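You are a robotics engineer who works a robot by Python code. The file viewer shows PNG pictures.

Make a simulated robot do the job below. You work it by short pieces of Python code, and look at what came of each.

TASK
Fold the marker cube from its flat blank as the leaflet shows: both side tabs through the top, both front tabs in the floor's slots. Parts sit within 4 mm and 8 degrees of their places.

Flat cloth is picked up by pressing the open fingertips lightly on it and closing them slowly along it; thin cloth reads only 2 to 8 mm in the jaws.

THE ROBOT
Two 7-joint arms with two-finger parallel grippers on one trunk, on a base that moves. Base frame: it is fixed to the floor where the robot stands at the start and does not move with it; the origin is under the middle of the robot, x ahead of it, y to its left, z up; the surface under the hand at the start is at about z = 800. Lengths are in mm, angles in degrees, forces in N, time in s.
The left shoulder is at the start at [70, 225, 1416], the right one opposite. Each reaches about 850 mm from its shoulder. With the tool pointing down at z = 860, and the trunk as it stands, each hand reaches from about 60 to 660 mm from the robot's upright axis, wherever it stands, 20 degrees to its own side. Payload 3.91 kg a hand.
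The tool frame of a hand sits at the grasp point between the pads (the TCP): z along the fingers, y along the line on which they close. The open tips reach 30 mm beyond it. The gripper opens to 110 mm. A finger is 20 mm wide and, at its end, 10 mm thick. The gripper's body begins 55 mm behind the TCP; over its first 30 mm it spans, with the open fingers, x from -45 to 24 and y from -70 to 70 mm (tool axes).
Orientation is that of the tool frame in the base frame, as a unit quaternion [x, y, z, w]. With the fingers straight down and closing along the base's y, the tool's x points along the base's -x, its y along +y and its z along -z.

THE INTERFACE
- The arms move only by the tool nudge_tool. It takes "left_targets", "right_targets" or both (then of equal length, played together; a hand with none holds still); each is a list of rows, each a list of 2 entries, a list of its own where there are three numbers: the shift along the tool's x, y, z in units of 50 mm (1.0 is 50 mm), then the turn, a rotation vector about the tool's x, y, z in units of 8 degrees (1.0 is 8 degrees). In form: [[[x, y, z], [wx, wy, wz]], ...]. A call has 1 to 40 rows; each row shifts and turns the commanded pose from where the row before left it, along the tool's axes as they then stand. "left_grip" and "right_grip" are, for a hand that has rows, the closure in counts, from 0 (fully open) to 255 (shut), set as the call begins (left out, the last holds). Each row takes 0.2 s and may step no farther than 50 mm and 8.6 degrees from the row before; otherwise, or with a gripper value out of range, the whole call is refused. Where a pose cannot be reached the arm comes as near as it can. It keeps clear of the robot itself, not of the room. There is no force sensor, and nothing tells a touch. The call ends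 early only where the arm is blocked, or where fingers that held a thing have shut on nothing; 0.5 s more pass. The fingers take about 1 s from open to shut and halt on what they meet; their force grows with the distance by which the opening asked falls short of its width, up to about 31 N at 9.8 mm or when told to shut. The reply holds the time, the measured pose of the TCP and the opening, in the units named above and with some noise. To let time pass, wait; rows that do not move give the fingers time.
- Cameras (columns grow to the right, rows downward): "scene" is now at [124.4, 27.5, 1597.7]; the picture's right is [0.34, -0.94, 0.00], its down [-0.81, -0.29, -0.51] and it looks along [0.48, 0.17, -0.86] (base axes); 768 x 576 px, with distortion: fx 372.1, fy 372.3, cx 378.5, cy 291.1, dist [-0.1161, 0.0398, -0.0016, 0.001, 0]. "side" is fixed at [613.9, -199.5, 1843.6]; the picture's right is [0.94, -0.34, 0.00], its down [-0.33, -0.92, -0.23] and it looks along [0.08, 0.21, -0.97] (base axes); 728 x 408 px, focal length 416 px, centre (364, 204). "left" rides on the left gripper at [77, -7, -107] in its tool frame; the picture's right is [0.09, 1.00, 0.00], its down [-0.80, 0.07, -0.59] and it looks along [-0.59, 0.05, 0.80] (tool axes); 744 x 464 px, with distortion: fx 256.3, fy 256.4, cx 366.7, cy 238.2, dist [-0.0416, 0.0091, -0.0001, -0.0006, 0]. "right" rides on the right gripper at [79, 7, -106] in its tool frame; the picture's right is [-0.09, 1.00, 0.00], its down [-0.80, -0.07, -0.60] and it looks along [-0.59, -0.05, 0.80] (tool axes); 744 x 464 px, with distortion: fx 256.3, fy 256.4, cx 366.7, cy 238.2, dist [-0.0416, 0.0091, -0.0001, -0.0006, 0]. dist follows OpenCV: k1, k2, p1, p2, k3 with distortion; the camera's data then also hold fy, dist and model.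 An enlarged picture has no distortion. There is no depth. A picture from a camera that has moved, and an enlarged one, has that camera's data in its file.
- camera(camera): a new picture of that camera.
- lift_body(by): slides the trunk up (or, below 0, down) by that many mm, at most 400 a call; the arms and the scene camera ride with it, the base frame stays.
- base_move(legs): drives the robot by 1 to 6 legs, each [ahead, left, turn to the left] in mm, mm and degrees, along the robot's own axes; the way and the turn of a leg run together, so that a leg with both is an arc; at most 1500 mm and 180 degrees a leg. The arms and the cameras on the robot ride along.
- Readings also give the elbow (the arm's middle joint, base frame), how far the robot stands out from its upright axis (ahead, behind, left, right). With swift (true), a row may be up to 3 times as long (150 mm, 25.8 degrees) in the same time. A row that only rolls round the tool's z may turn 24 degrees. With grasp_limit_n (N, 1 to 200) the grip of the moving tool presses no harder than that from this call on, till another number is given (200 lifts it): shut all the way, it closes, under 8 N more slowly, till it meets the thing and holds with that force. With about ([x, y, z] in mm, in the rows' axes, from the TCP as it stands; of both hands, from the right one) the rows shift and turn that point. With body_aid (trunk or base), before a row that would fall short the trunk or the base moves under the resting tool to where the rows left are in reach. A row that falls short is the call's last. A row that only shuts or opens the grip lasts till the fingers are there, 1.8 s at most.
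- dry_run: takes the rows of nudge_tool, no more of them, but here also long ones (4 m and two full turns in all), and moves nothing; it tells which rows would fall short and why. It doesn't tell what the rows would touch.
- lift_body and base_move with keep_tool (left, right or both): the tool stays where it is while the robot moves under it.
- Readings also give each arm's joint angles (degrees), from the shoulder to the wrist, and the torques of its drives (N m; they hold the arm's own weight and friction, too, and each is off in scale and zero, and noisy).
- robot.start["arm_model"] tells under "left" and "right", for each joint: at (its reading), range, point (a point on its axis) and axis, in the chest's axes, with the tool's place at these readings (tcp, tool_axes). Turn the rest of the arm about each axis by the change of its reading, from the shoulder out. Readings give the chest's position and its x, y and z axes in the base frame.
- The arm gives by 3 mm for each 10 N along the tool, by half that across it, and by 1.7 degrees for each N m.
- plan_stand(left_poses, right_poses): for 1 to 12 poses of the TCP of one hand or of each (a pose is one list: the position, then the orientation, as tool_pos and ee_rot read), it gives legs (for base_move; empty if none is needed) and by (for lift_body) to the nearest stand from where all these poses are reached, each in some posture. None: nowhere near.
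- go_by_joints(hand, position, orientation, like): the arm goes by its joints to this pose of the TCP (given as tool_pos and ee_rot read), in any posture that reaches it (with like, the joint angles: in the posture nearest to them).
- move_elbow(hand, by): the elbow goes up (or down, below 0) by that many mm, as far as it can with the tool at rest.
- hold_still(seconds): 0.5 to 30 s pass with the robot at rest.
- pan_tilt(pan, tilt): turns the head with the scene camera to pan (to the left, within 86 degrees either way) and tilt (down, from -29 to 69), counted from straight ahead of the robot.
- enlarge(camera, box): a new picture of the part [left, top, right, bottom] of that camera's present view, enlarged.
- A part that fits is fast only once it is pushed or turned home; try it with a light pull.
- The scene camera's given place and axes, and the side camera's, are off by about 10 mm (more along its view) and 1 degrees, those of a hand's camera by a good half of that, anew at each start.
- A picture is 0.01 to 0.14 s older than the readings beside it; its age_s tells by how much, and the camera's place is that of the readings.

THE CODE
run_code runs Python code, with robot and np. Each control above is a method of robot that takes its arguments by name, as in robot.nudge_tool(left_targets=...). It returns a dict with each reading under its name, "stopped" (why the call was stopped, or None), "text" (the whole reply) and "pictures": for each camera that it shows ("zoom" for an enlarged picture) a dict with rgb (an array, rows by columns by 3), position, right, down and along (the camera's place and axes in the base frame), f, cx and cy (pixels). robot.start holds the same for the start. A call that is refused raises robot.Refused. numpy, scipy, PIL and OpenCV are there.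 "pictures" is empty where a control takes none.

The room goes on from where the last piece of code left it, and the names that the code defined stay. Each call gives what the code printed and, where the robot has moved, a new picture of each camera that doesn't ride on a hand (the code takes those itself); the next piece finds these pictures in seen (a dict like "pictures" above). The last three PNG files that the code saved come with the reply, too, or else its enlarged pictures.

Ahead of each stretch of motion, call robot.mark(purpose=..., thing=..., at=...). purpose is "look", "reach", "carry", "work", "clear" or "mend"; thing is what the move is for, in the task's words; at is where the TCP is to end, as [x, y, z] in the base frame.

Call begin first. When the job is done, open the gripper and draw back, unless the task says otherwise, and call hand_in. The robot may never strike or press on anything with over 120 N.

Request:
begin()

```text
The code runs in /workdir/runs/start0.
clock: 0.0
left_tool_pos: [268.5, 354.6, 1010.4]
left_ee_rot: [0.0, 1.0, -0.001, 0.0]
left_width: 110.0
left_joint angles: [-28.2, -3.2, 19.4, 130.1, 27.7, -103.8, -45.7]
left_joint torques: [0.43, 1.19, -0.03, 7.66, -0.01, -0.05, -0.08]
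left_elbow: [-55.9, 215.9, 1142.2]
right_tool_pos: [441.8, 39.5, 1043.2]
right_ee_rot: [0.0, 1.0, 0.0, -0.001]
right_width: 110.0
right_joint angles: [15.5, -8.0, -38.0, 91.9, 10.2, -109.3, 29.0]
right_joint torques: [13.83, -8.26, 1.67, 5.88, 0.04, -0.06, 0.02]
right_elbow: [162.5, -171.6, 1136.8]
trunk travel left (down, up): [-911.0, 29.0]
robot x, y, heading: [1.7, 0.2, -0.2]
stands out: [492.0, 265.0, 424.0, 285.0]
chest position: [2.6, 1.1, 1415.6]
chest axes: [[1.0, 0.0, -0.0022], [0.0, 1.0, -0.0012], [0.0022, 0.0012, 1.0]]
head pan, tilt: [19.8, 59.2]
at 0 s; pictures: scene, side
```

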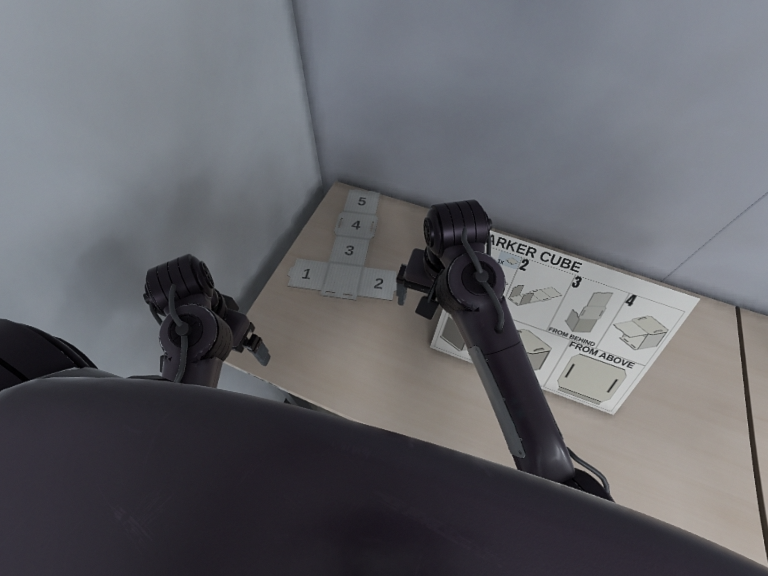

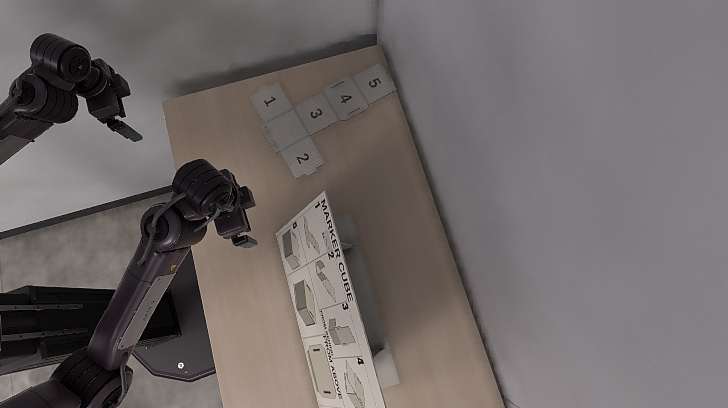

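```python
from PIL import Image
def save(p,name):
    Image.fromarray(np.asarray(p['rgb']).astype(np.uint8)).save(name)
print(robot.start.keys())
for k,v in robot.start['pictures'].items(): print(k,{a:b for a,b in v.items() if a!='rgb'})
print(robot.start['arm_model'])
r=robot.enlarge(camera='scene',box=[420,210,720,435]); save(r['pictures']['zoom'],'a.png')
r=robot.enlarge(camera='side',box=[240,50,410,190]); save(r['pictures']['zoom'],'b.png'); print(r['text'])
print({a:b for a,b in r['pictures']['zoom'].items() if a!='rgb'}, r['pictures']['zoom']['rgb'].shape)
r=robot.enlarge(camera='side',box=[250,180,420,408]); save(r['pictures']['zoom'],'c.png')
```

```text
dict_keys(['stopped', 'text', 'clock', 'left_tool_pos', 'left_ee_rot', 'left_width', 'left_joint angles', 'left_joint torques', 'left_elbow', 'right_tool_pos', 'right_ee_rot', 'right_width', 'right_joint angles', 'right_joint torques', 'right_elbow', 'trunk travel left (down, up)', 'robot x, y, heading', 'stands out', 'chest position', 'chest axes', 'head pan, tilt', 'pictures', 'arm_model'])
scene {'position': array([ 124.4,   27.5, 1597.7]), 'right': array([ 3.394e-01, -9.406e-01,  3.000e-04]), 'down': array([-0.8088, -0.2921, -0.5104]), 'along': array([ 0.4802,  0.173 , -0.8599]), 'f': 372.1, 'cx': 378.5, 'cy': 291.1, 'fy': 372.3, 'dist': array([-0.1161,  0.0398, -0.0016,  0.001 ,  0.    ]), 'model': 'radial', 'age_s': 0.104}
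right {'position': array([ 362.9,   49.1, 1148.5]), 'right': array([ 0.087 ,  0.9962, -0.0018]), 'down': array([ 0.8002, -0.0688,  0.5957]), 'along': array([ 0.5933, -0.0532, -0.8032]), 'f': 256.3, 'cx': 366.7, 'cy': 238.2, 'fy': 256.4, 'dist': array([-0.0416,  0.0091, -0.0001, -0.0006,  0.    ]), 'model': 'radial', 'age_s': 0.091}
left {'position': array([ 189.1,  348.3, 1118.5]), 'right': array([-0.0866,  0.9963, -0.0013]), 'down': array([0.8022, 0.0706, 0.5929]), 'along': array([ 0.5908,  0.0504, -0.8052]), 'f': 256.3, 'cx': 366.7, 'cy': 238.2, 'fy': 256.4, 'dist': array([-0.0416,  0.0091, -0.0001, -0.0006,  0.    ]), 'model': 'radial', 'age_s': 0.112}
side {'position': array([ 613.9, -199.5, 1843.6]), 'right': array([ 0.9407, -0.3392,  0.    ]), 'down': array([-0.3304, -0.9163, -0.2265]), 'along': array([ 0.0768,  0.2131, -0.974 ]), 'f': 416.2, 'cx': 364.0, 'cy': 204.0, 'age_s': 0.097}
{'left': {'at': [-28.21, -3.25, 19.41, 130.09, 27.71, -103.81, -45.71], 'range': [[-66.0, 170.0], [-23.0, 147.0], [-147.0, 147.0], [2.0, 144.0], [-84.0, 84.0], [-115.0, 115.0], [-172.0, 172.0]], 'point': [[66.8, 153.3, 0.5], [66.8, 223.3, 0.6], [24.5, 218.3, -78.7], [-57.7, 213.3, -272.9], [211.5, 299.4, -230.9], [262.3, 351.5, -212.8], [262.5, 351.5, -267.8]], 'axis': [[0.0, -1.0, -0.0012], [0.8823, 0.0006, -0.4708], [0.47, 0.0556, 0.8809], [0.3184, -0.9415, -0.1105], [-0.1706, -0.1716, 0.9703], [0.7155, -0.6986, 0.0023], [-0.0039, -0.0007, 1.0]], 'slides': [False, False, False, False, False, False, False], 'tcp': [263.0, 351.6, -402.8], 'tool_axes': [[-1.0, 0.0005, -0.0039], [0.0005, 1.0, 0.0007], [0.0039, 0.0007, -1.0]]}, 'right': {'at': [15.54, -8.01, -37.97, 91.92, 10.17, -109.25, 28.95], 'range': [[-66.0, 170.0], [-23.0, 147.0], [-147.0, 147.0], [2.0, 144.0], [-84.0, 84.0], [-115.0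, 115.0], [-172.0, 172.0]], 'point': [[66.8, -156.7, 0.2], [66.8, -226.7, 0.1], [90.9, -214.0, -85.7], [161.8, -172.3, -280.0], [374.7, 3.0, -205.4], [436.6, 37.2, -180.4], [436.7, 37.3, -235.4]], 'axis': [[0.0, -1.0, -0.0012], [-0.9628, 0.0003, -0.2701], [0.2674, 0.1405, -0.9533], [0.622, -0.7807, 0.0594], [0.2919, 0.1608, -0.9428], [0.484, -0.8751, 0.0006], [0.0035, 0.0013, -1.0]], 'slides': [False, False, False, False, False, False, False], 'tcp': [437.2, 37.4, -370.4], 'tool_axes': [[-1.0, 0.0001, -0.0035], [0.0001, 1.0, 0.0013], [0.0035, 0.0013, -1.0]]}}
2.91 times; it has an f, cx and cy of its own
{'position': array([ 613.9, -199.5, 1843.6]), 'right': array([ 0.9407, -0.3392,  0.    ]), 'down': array([-0.3304, -0.9163, -0.2265]), 'along': array([ 0.0768,  0.2131, -0.974 ]), 'f': 1213.0, 'cx': 477.7, 'cy': 448.8, 'age_s': 0.097} (408, 728, 3)
at 0 s; pictures: a.png, b.png, c.png
```

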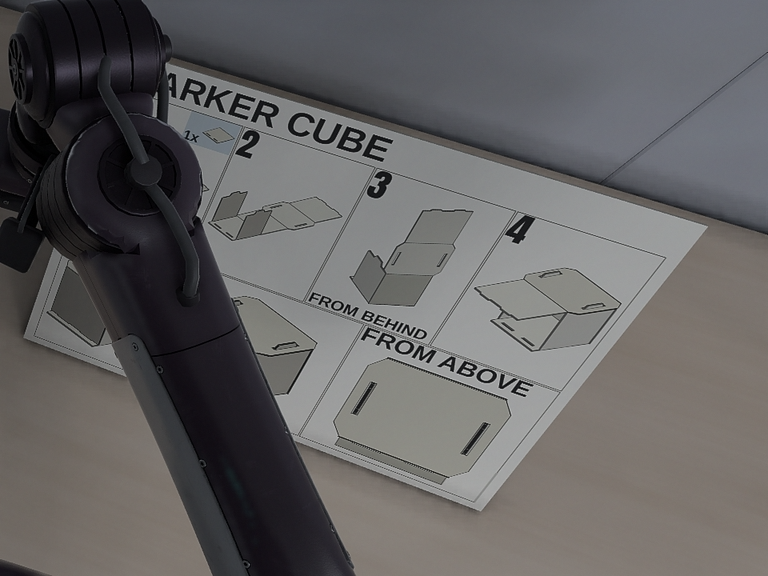

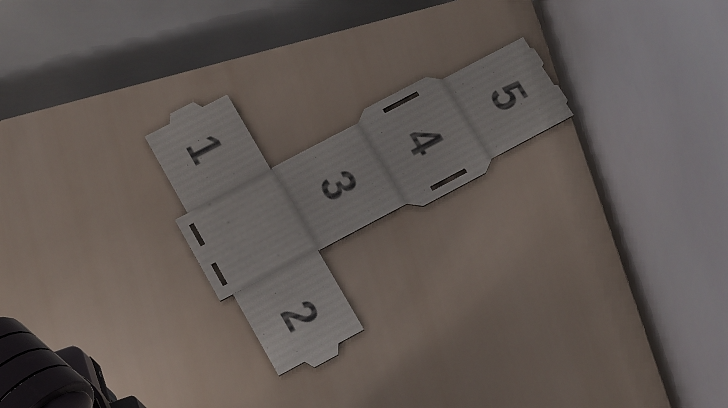

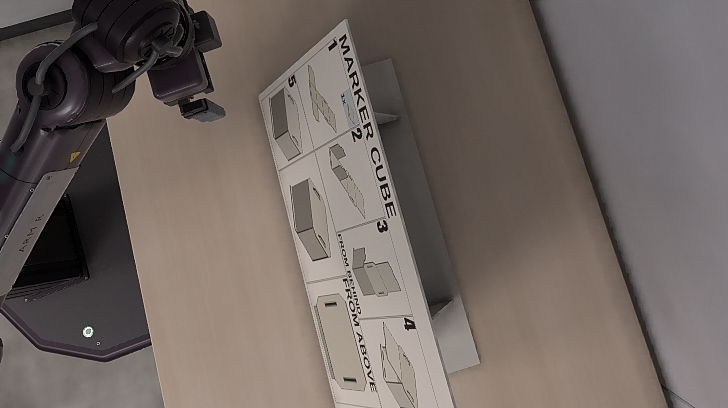

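```python
r=robot.camera(camera='right'); save(r['pictures']['right'],'a.png')
r=robot.camera(camera='left'); save(r['pictures']['left'],'b.png')
r=robot.enlarge(camera='scene',box=[270,175,420,310]); save(r['pictures']['zoom'],'c.png')
```

```text
at 0 s; pictures: a.png, b.png, c.png
```

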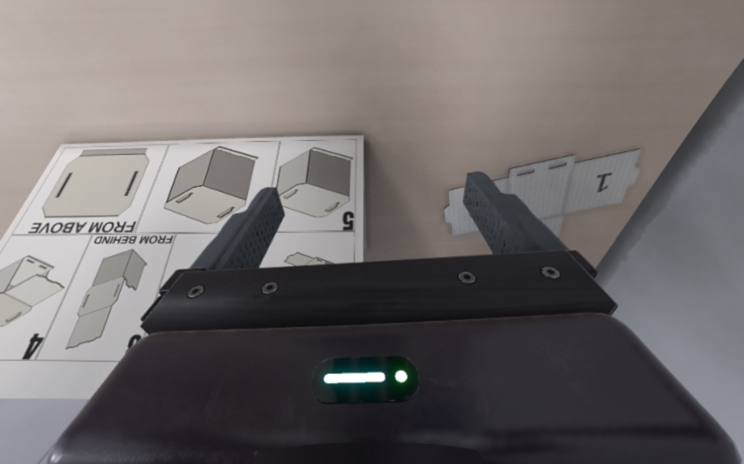

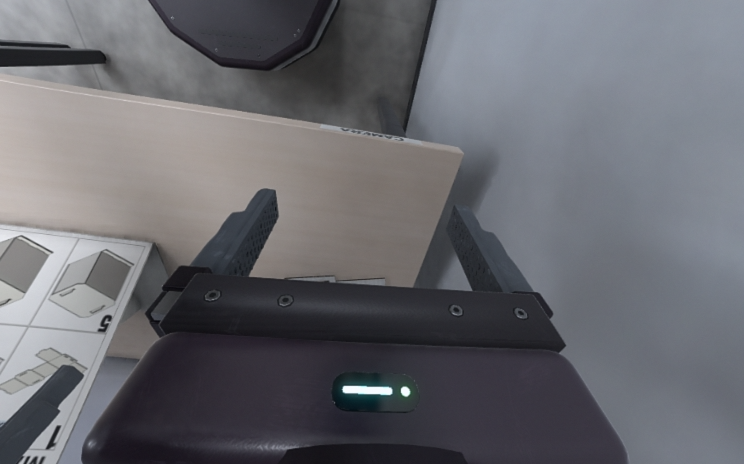

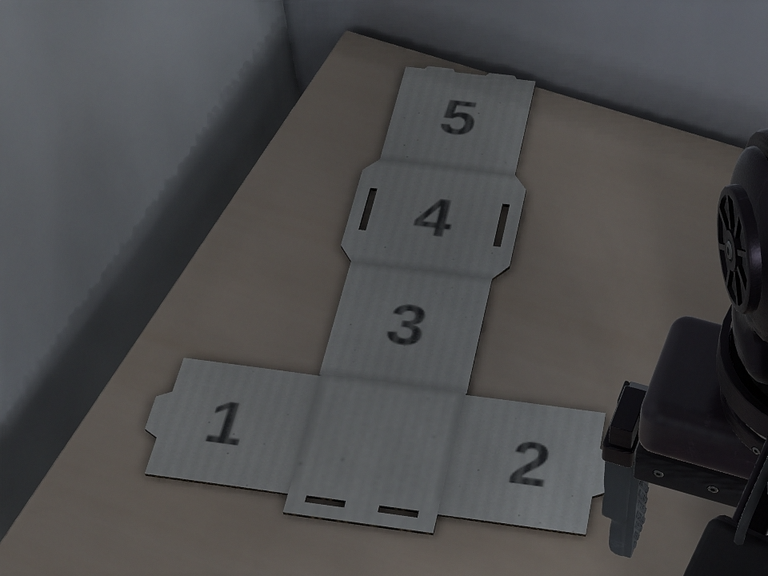

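```python
def z(cam,box,name,rot=0):
    r=robot.enlarge(camera=cam,box=box); p=r['pictures']['zoom']
    im=Image.fromarray(np.asarray(p['rgb']).astype(np.uint8))
    if rot: im=im.rotate(rot,expand=True)
    im.save(name); return p
z('right',[150,130,370,250],'a.png',180)
z('scene',[495,260,625,350],'b.png')
z('scene',[590,290,690,370],'c.png')
```

```text
at 0 s; pictures: a.png, b.png, c.png
```

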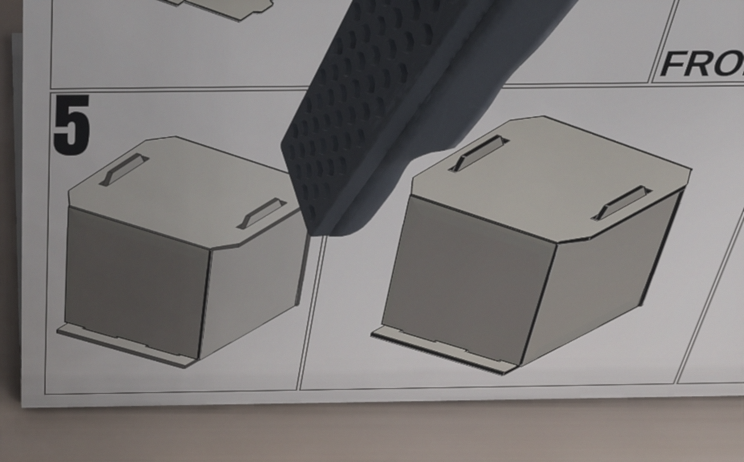

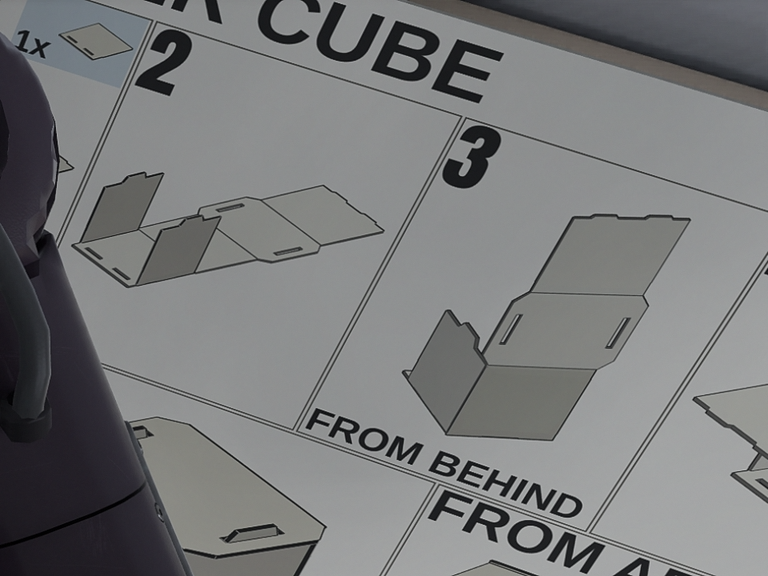

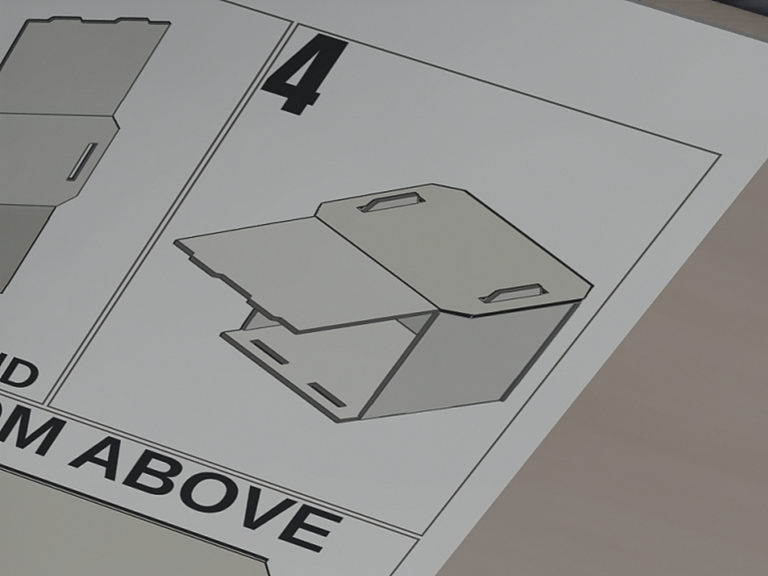

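```python
z('side',[275,190,345,290],'a.png',90)
z('right',[265,140,365,230],'b.png',180)
z('right',[160,135,270,230],'c.png',180)
```

```text
at 0 s; pictures: a.png, b.png, c.png
```

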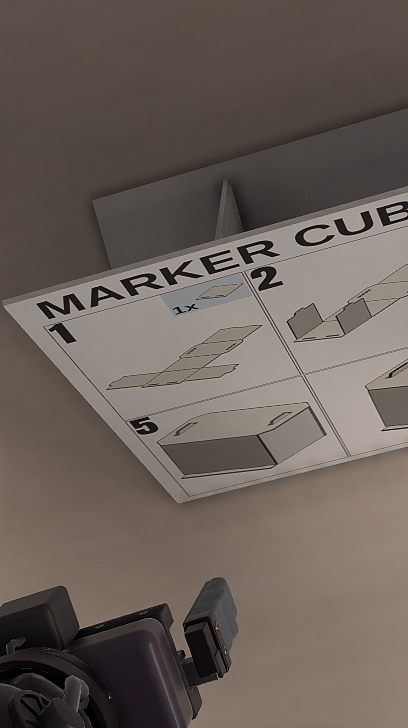

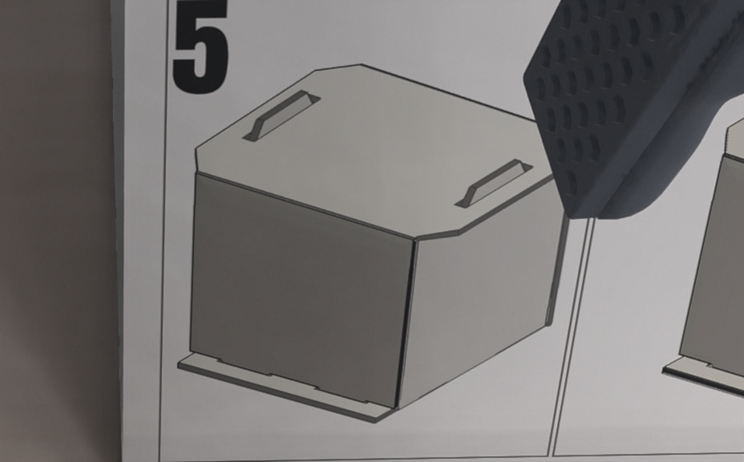

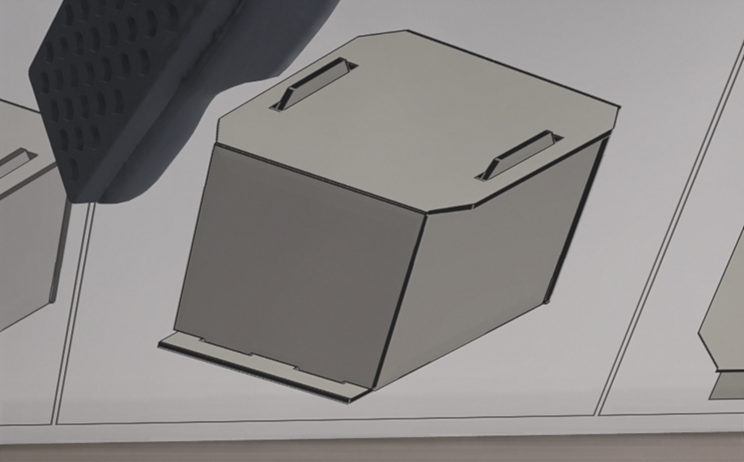

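```python
import cv2
from scipy.spatial.transform import Rotation as Rot
np.set_printoptions(precision=2,suppress=True,linewidth=150)
def K_of(p): return np.array([[p['f'],0,p['cx']],[0,p.get('fy',p['f']),p['cy']],[0,0,1.]])
def R_of(p): return np.array([p['right'],p['down'],p['along']],float)
def proj(p,X):
    X=np.atleast_2d(np.asarray(X,float)); c=(X-p['position'])@R_of(p).T
    x=c[:,0]/c[:,2]; y=c[:,1]/c[:,2]
    if 'dist' in p and p['dist'] is not None:
        k1,k2,p1,p2,k3=p['dist']; r2=x*x+y*y; k=1+k1*r2+k2*r2*r2+k3*r2**3
        x,y=x*k+2*p1*x*y+p2*(r2+2*x*x), y*k+p1*(r2+2*y*y)+2*p2*x*y
    return np.stack([p['f']*x+p['cx'],p.get('fy',p['f'])*y+p['cy']],1)
def ray(p,uv):
    uv=np.array(uv,float).reshape(1,1,2)
    d=np.asarray(p['dist'],float) if p.get('dist') is not None else np.zeros(5)
    xy=cv2.undistortPoints(uv,K_of(p),d).ravel()
    v=R_of(p).T@np.array([xy[0],xy[1],1]); return v/np.linalg.norm(v)
def onz(p,uv,zz):
    v=ray(p,uv); return p['position']+v*(zz-p['position'][2])/v[2]
def tri(obs):
    A=np.zeros((3,3));b=np.zeros(3)
    for p,uv in obs:
        v=ray(p,uv);M=np.eye(3)-np.outer(v,v);A+=M;b+=M@p['position']
    X=np.linalg.solve(A,b)
    return X,[float(np.linalg.norm(np.cross(X-p['position'],ray(p,uv)))) for p,uv in obs]
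def rect(p,x0,x1,y0,y1,zz,s=2):
    # picture: up=+x, left=+y
    xs=x1-(np.arange(int((x1-x0)*s))+.0)/s; ys=y1-(np.arange(int((y1-y0)*s))+.0)/s
    XX,YY=np.meshgrid(xs,ys,indexing='ij')
    uv=proj(p,np.stack([XX.ravel(),YY.ravel(),np.full(XX.size,zz)],1)).reshape(*XX.shape,2).astype(np.float32)
    return cv2.remap(np.asarray(p['rgb']).astype(np.uint8),uv[...,0],uv[...,1],cv2.INTER_CUBIC)
S0=z('scene',[275,178,420,305],'a.png')
D0=z('side',[245,58,405,184],'b.png')
H0=z('right',[435,130,655,250],'c.png')
for p in (S0,D0,H0): print({a:b for a,b in p.items() if a!='rgb'})
```

```text
{'position': array([ 124.4,   27.5, 1597.7]), 'right': array([ 0.34, -0.94,  0.  ]), 'down': array([-0.81, -0.29, -0.51]), 'along': array([ 0.48,  0.17, -0.86]), 'f': 1659.6, 'cx': 525.8, 'cy': 513.3, 'age_s': 0.104}
{'position': array([ 613.9, -199.5, 1843.6]), 'right': array([ 0.94, -0.34,  0.  ]), 'down': array([-0.33, -0.92, -0.23]), 'along': array([ 0.08,  0.21, -0.97]), 'f': 1347.8, 'cx': 490.3, 'cy': 472.8, 'age_s': 0.097}
{'position': array([ 362.9,   49.1, 1148.5]), 'right': array([ 0.09,  1.  , -0.  ]), 'down': array([ 0.8 , -0.07,  0.6 ]), 'along': array([ 0.59, -0.05, -0.8 ]), 'f': 816.8, 'cx': -218.5, 'cy': 391.4, 'age_s': 0.091}
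at 0 s; pictures: a.png, b.png, c.png
```

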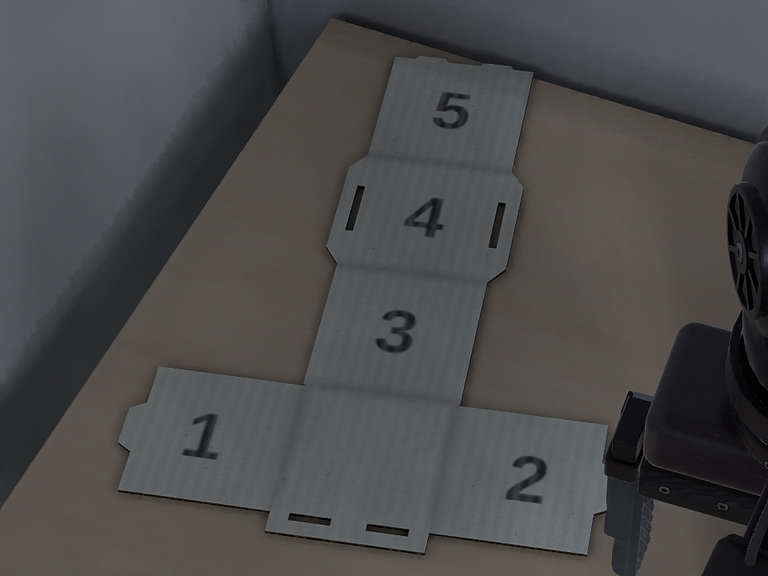

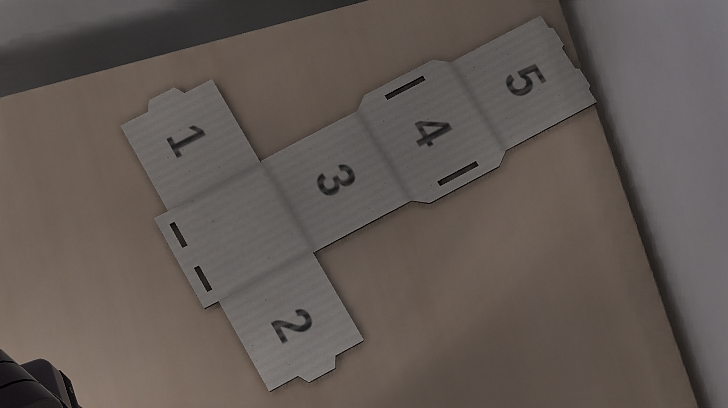

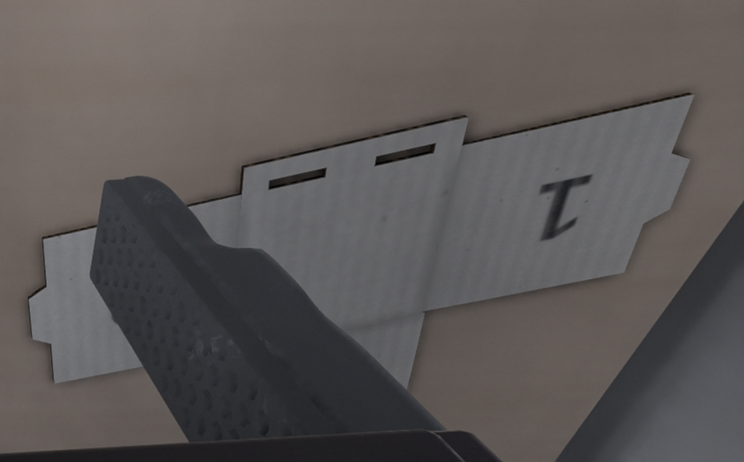

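```python
pts={'1near':[(119,490),(121,125),(693,95)],'1far':[(159,367),(212,80),(624,272)],
'lipL':[(265,531),(154,218),(467,118)],'lipR':[(425,552),(204,307),(244,167)],
'2near':[(587,554),(270,391),(43,238)],'2far':[(607,425),(363,342),(54,382)],
'c13':[(304,385),(261,161),(424,311)],'c23':[(461,405),(314,252)],'5L':[(395,57),(541,16)],'5R':[(533,72),(596,101)],
'tablecorner':[(333,19)]}
for k,v in pts.items():
    cams=[S0,D0,H0][:len(v)]
    if len(v)>1: print(k,tri(list(zip(cams,v))))
    print('    ',[onz(c,u,803)[:2] for c,u in zip(cams,v)])
L0=robot.start['pictures']['left']; SC=robot.start['pictures']['scene'];SD=robot.start['pictures']['side']
print('near-left corner',tri([(L0,(463,153)),(SD,(162,101))]), onz(L0,(463,153),800),onz(SD,(162,101),800))
print('far-left corner',tri([(S0,(333,19)),(SD,(379,44))]))
ims=[rect(p,380,800,50,400,803,2) for p in (S0,D0)]
Image.fromarray(np.hstack(ims)).save('a.png')
```

```text
1near (array([502.48, 411.74, 805.25]), [5.37093348876975, 4.618031748157269, 5.3469035772016795])
     [array([504.94, 407.38]), array([505.14, 417.09]), array([498.21, 415.6 ])]
1far (array([587.36, 428.86, 802.51]), [4.910349624044957, 3.141938258101678, 5.2900809205659165])
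     [array([589.03, 424.02]), array([589.66, 431.04]), array([582.12, 430.33])]
lipL (array([504.71, 322.74, 805.6 ]), [5.088387619299412, 3.7816857356143183, 5.902146474574741])
     [array([508.47, 319.25]), array([507.22, 326.8 ]), array([500.01, 326.4 ])]
lipR (array([520.71, 235.27, 804.55]), [6.455268964058531, 3.423450168630641, 7.676269041802351])
     [array([526.14, 231.06]), array([523.3, 238.1]), array([513.8 , 238.22])]
2near (array([550.44, 151.98, 799.69]), [7.527584324739851, 1.828654923795742, 8.354054137508825])
     [array([555.16, 146.97]), array([552.23, 151.78]), array([540.57, 154.24])]
2far (array([635.82, 167.56, 797.68]), [7.077543053770659, 0.08403236522331524, 7.14791327993617])
     [array([639.59, 163.51]), array([635.78, 165.64]), array([624.21, 168.41])]
c13 (array([604.21, 344.51, 800.37]), [5.939200624236635, 2.9732016605950125, 6.2499525950439345])
     [array([606.14, 338.69]), array([606.22, 345.62]), array([596.22, 344.15])]
c23 (array([622.05, 248.47, 808.01]), [2.398541550804017, 2.398541550804078])
     [array([624.07, 247.46]), array([622.65, 253.2 ])]
5L (array([873.91, 392.1 , 800.9 ]), [1.8693815014309578, 1.8693815014312265])
     [array([870.77, 389.12]), array([873.88, 393.03])]
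5R (array([889.03, 299.53, 804.09]), [1.7536988206199648, 1.7536988206200728])
     [array([888.99, 298.1 ]), array([889.85, 301.97])]
     [array([889.63, 442.04])]
near-left corner (array([278.56, 475.17, 812.93]), [3.630515535324335, 3.630515535324426]) [280.56 476.73 800.  ] [275.11 487.74 800.  ]
far-left corner (array([892.  , 445.81, 802.74]), [3.264362227827925, 3.264362227828072])
at 0 s; pictures: a.png
```

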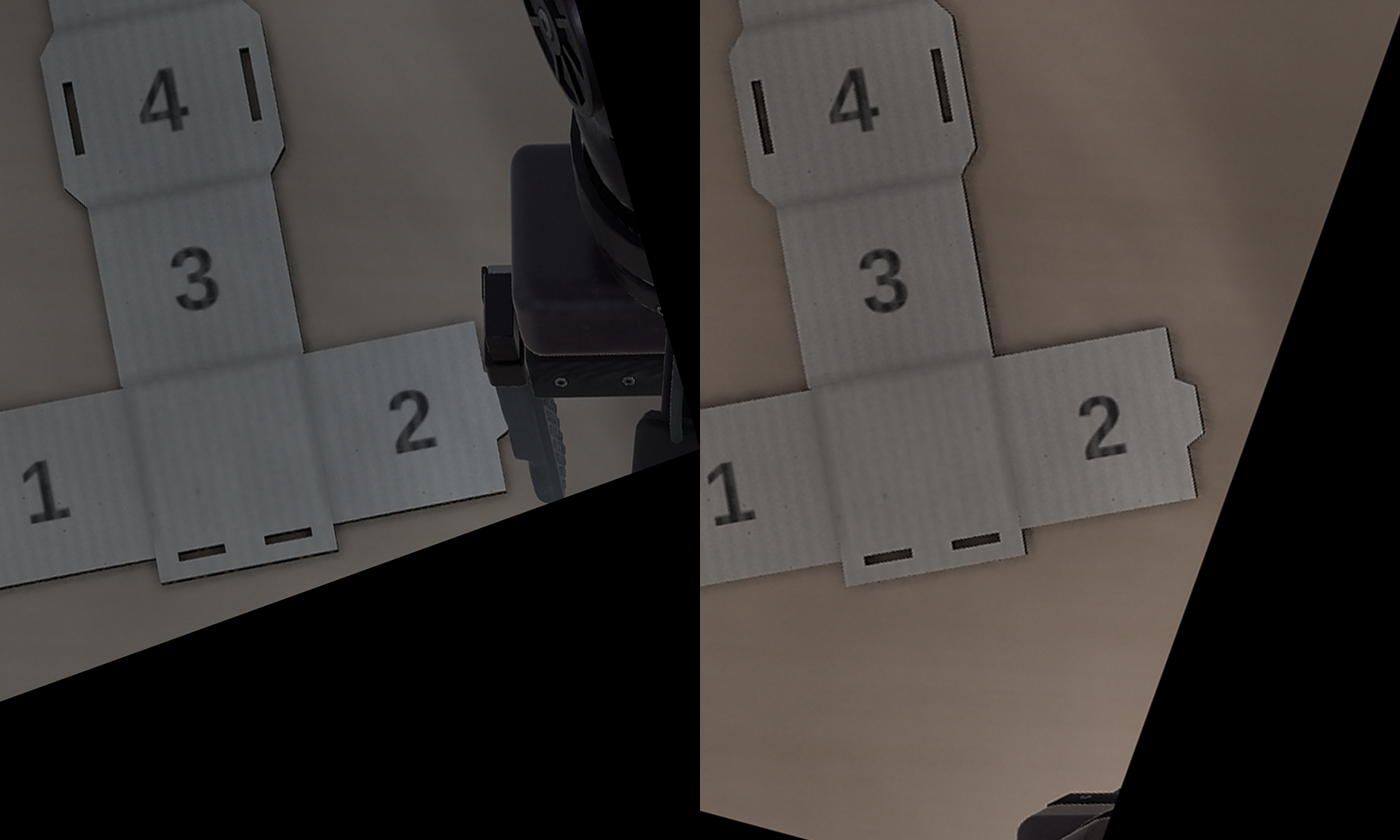

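```python
H1=z('right',[555,138,655,212],'a.png')
S1=z('scene',[335,255,405,307],'b.png')
D1=z('side',[320,58,400,125],'c.png')
for uv in [(408,132),(436,2),(428,2),(403,130)]: print('left wall base',onz(L0,uv,0),onz(L0,uv,80))
for uv in [(0,75),(200,105),(463,152),(415,285)]: print('table edge',onz(L0,uv,800))
for uv in [(162,101),(215,370),(379,44),(505,405)]: print('table edge side',onz(SD,uv,800))
for uv in [(150,5),(185,45),(245,68),(270,68),(305,52),(340,5)]: print('base',onz(L0,uv,100),onz(L0,uv,200))
R0=robot.start['pictures']['right']
print('leaflet low-left',tri([(SD,(276,234)),(R0,(363,136)),(SC,(430,347))]))
print('leaflet top-left',[onz(SD,(325,191),h) for h in (900,950,1000,1050)])
print('leaflet low right',tri([(R0,(62,145)),(SC,(613,414))]))
print('wall corner', [onz(SD,(378,20),h) for h in (800,900,1000)], [onz(SC,(292,0),h) for h in (1200,1300,1400)],[onz(SC,(323,180),h) for h in (700,750,800)])
```

```text
left wall base [445.9  542.58   0.  ] [427.53 528.68  80.  ]
left wall base [ 28.24 562.36   0.  ] [ 39.75 547.05  80.  ]
left wall base [ 30.79 536.09   0.  ] [ 42.12 522.66  80.  ]
left wall base [439.9  520.41   0.  ] [421.96 508.1   80.  ]
table edge [238.63 -46.87 800.  ]
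table edge [252.04 163.16 800.  ]
table edge [279.34 476.35 800.  ]
table edge [518.76 463.34 800.  ]
table edge side [275.11 487.74 800.  ]
table edge side [ 229.78 -229.83  800.  ]
table edge side [893.61 451.34 800.  ]
table edge side [ 841.16 -531.19  800.  ]
base [ 118.33 -318.94  100.  ] [ 125.28 -253.43  200.  ]
base [ 211.79 -243.11  100.  ] [ 209.56 -185.04  200.  ]
base [262.81 -58.04 100.  ] [255.57 -18.15 200.  ]
base [256.69  26.58 100.  ] [250.05  58.17 200.  ]
base [202.77 146.42 100.  ] [201.43 166.24 200.  ]
base [ 75.58 256.86 100.  ] [ 86.72 265.84 200.  ]
leaflet low-left (array([459.6 ,  30.47, 806.89]), [1.7774068176712166, 9.341686231824678, 7.803834535227081])
leaflet top-left [array([612.9 ,  67.41, 900.  ]), array([612.95,  53.26, 950.  ]), array([ 613.  ,   39.12, 1000.  ]), array([ 613.06,   24.98, 1050.  ])]
leaflet low right (array([ 436.59, -391.87,  799.17]), [12.994561215598013, 12.994561215598045])
wall corner [array([917.85, 525.14, 800.  ]), array([888.72, 455.7 , 900.  ]), array([ 859.6 ,  386.27, 1000.  ])] [array([1102.67,  622.43, 1200.  ]), array([ 856.69,  472.84, 1300.  ]), array([ 610.71,  323.24, 1400.  ])] [array([980.39, 540.39, 700.  ]), array([932.71, 511.82, 750.  ]), array([885.04, 483.25, 800.  ])]
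at 0 s; pictures: a.png, b.png, c.png
```

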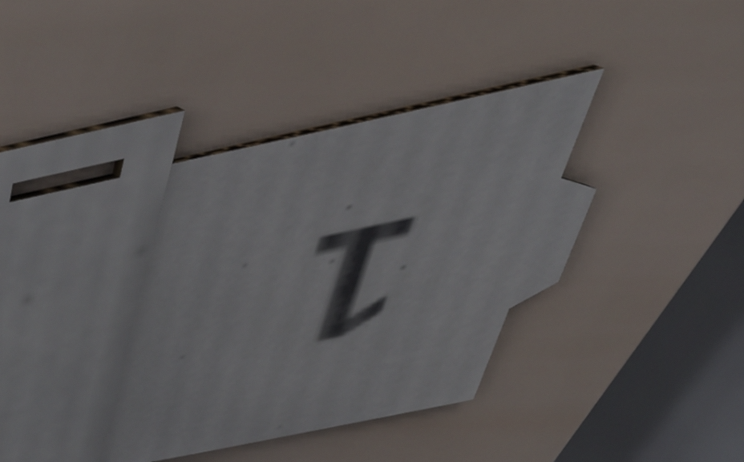

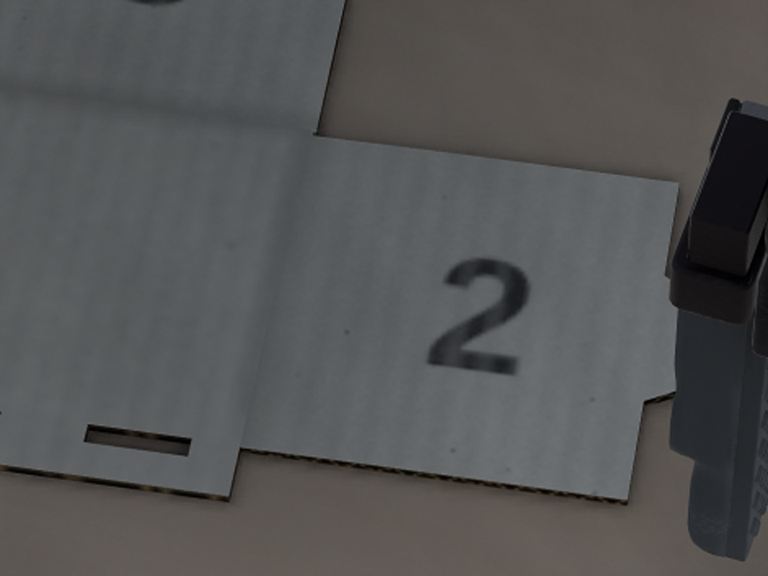

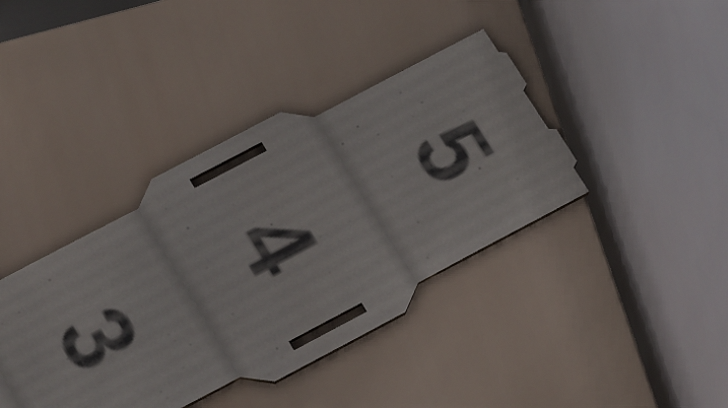

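```python
import time
from PIL import ImageDraw
def rectf(p,O,eu,ev,u0,u1,v0,v1,s=4,grid=10,gain=1.6):
    # columns: +u ; rows: -v
    us=u0+np.arange(int((u1-u0)*s))/s; vs=v1-np.arange(int((v1-v0)*s))/s
    UU,VV=np.meshgrid(us,vs)
    X=np.asarray(O)+UU.reshape(-1,1)*np.asarray(eu)+VV.reshape(-1,1)*np.asarray(ev)
    uv=proj(p,X).reshape(*UU.shape,2).astype(np.float32)
    im=cv2.remap(np.asarray(p['rgb']).astype(np.uint8),uv[...,0],uv[...,1],cv2.INTER_CUBIC)
    im=Image.fromarray(np.clip(im*gain,0,255).astype(np.uint8)); d=ImageDraw.Draw(im)
    if grid:
        for u in range(int(np.ceil(u0/grid))*grid,int(u1),grid):
            for v in range(int(np.ceil(v0/grid))*grid,int(v1),grid):
                x,y=(u-u0)*s,(v1-v)*s; d.point([(x,y),(x+1,y),(x-1,y),(x,y+1),(x,y-1)],fill=(255,0,0))
            d.text(((u-u0)*s-6,0),str(u),fill=(255,255,0))
        for v in range(int(np.ceil(v0/grid))*grid,int(v1),grid): d.text((0,(v1-v)*s-5),str(v),fill=(255,255,0))
    return im
def axes(yaw):
    a=np.radians(yaw); return np.array([np.cos(a),np.sin(a),0]),np.array([-np.sin(a),np.cos(a),0]),np.array([0,0,1.])
Da=z('side',[245,78,335,146],'t.png'); Db=z('side',[250,115,340,183],'t.png')
eu,ev,ew=axes(10.1); Od=np.array([570.7,291.4,803])
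rectf(Da,Od,eu,ev,-70,150,-10,150,6).save('a.png')
rectf(Db,Od,eu,ev,-70,150,-150,10,6).save('b.png')
rectf(D1,Od,eu,ev,110,330,-70,70,6).save('c.png')
```

```text
at 0 s; pictures: a.png, b.png, c.png
```

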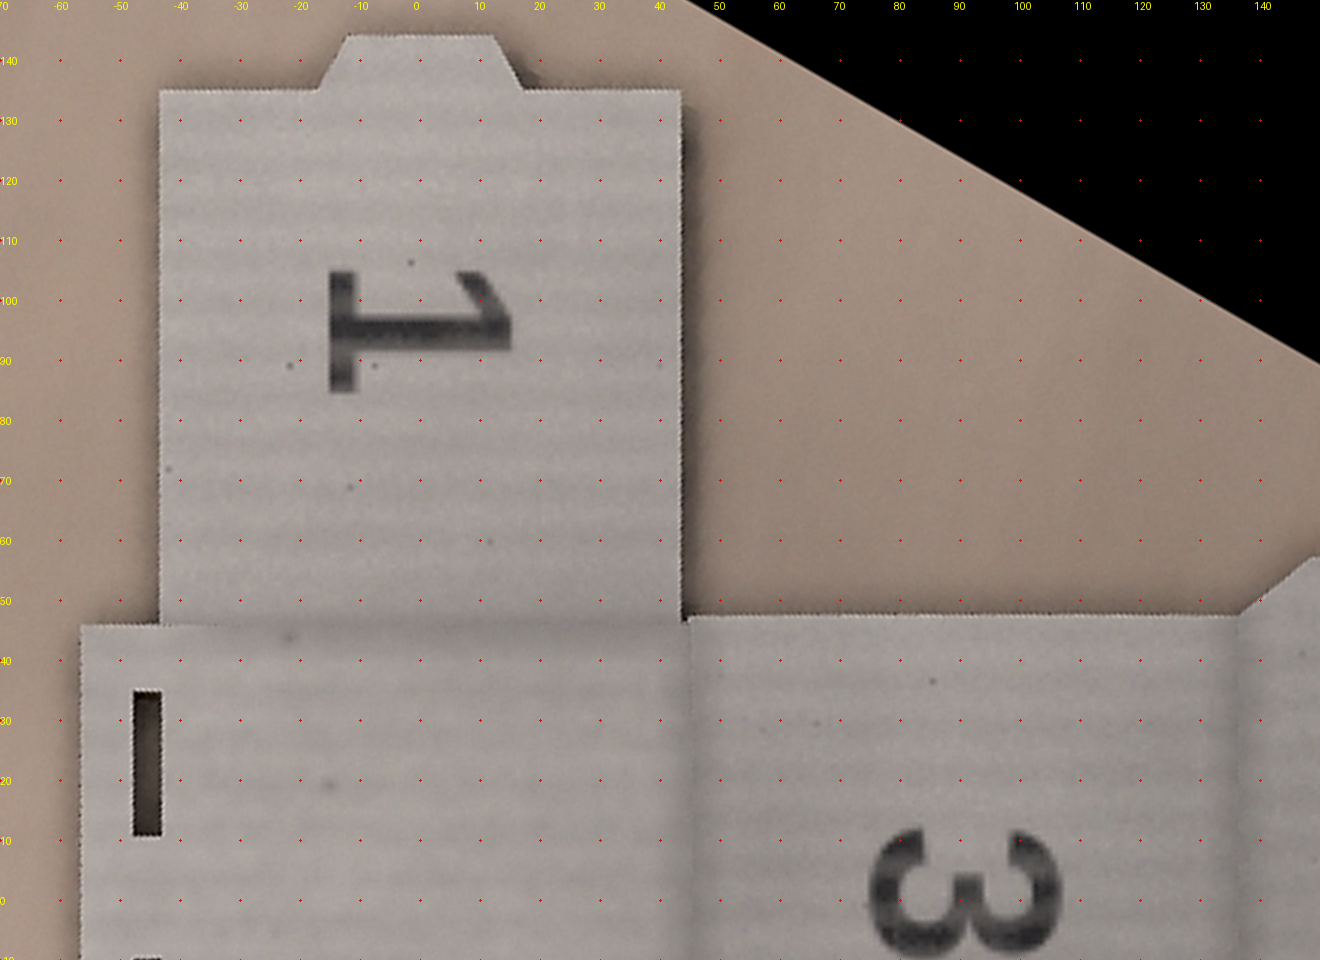

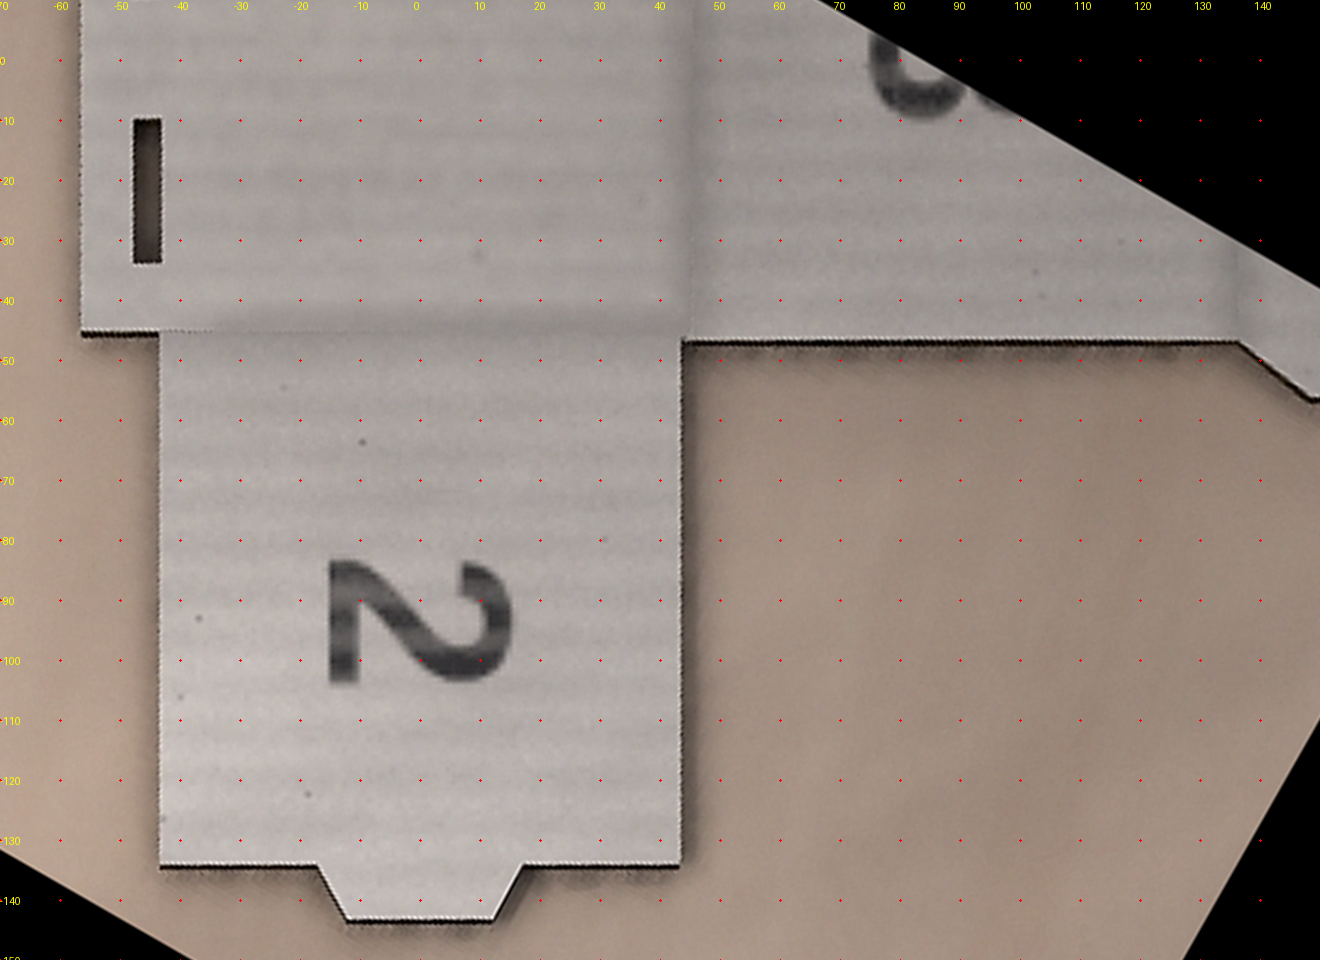

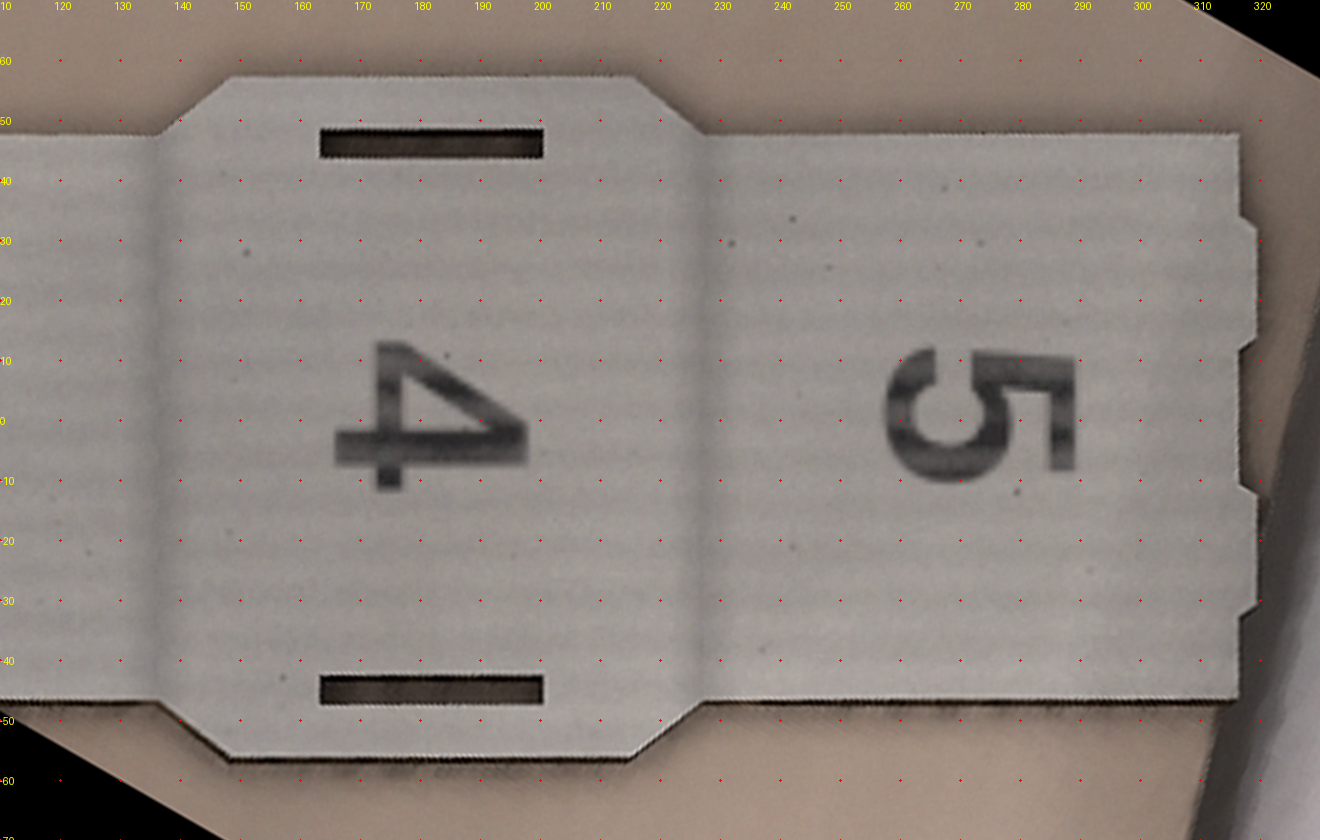

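```python
Dl=z('side',[20,25,160,150],'a.png')
Dr=z('side',[135,150,270,260],'b.png')
Hf=z('left',[170,170,294,290],'c.png')
```

```text
at 0 s; pictures: a.png, b.png, c.png
```

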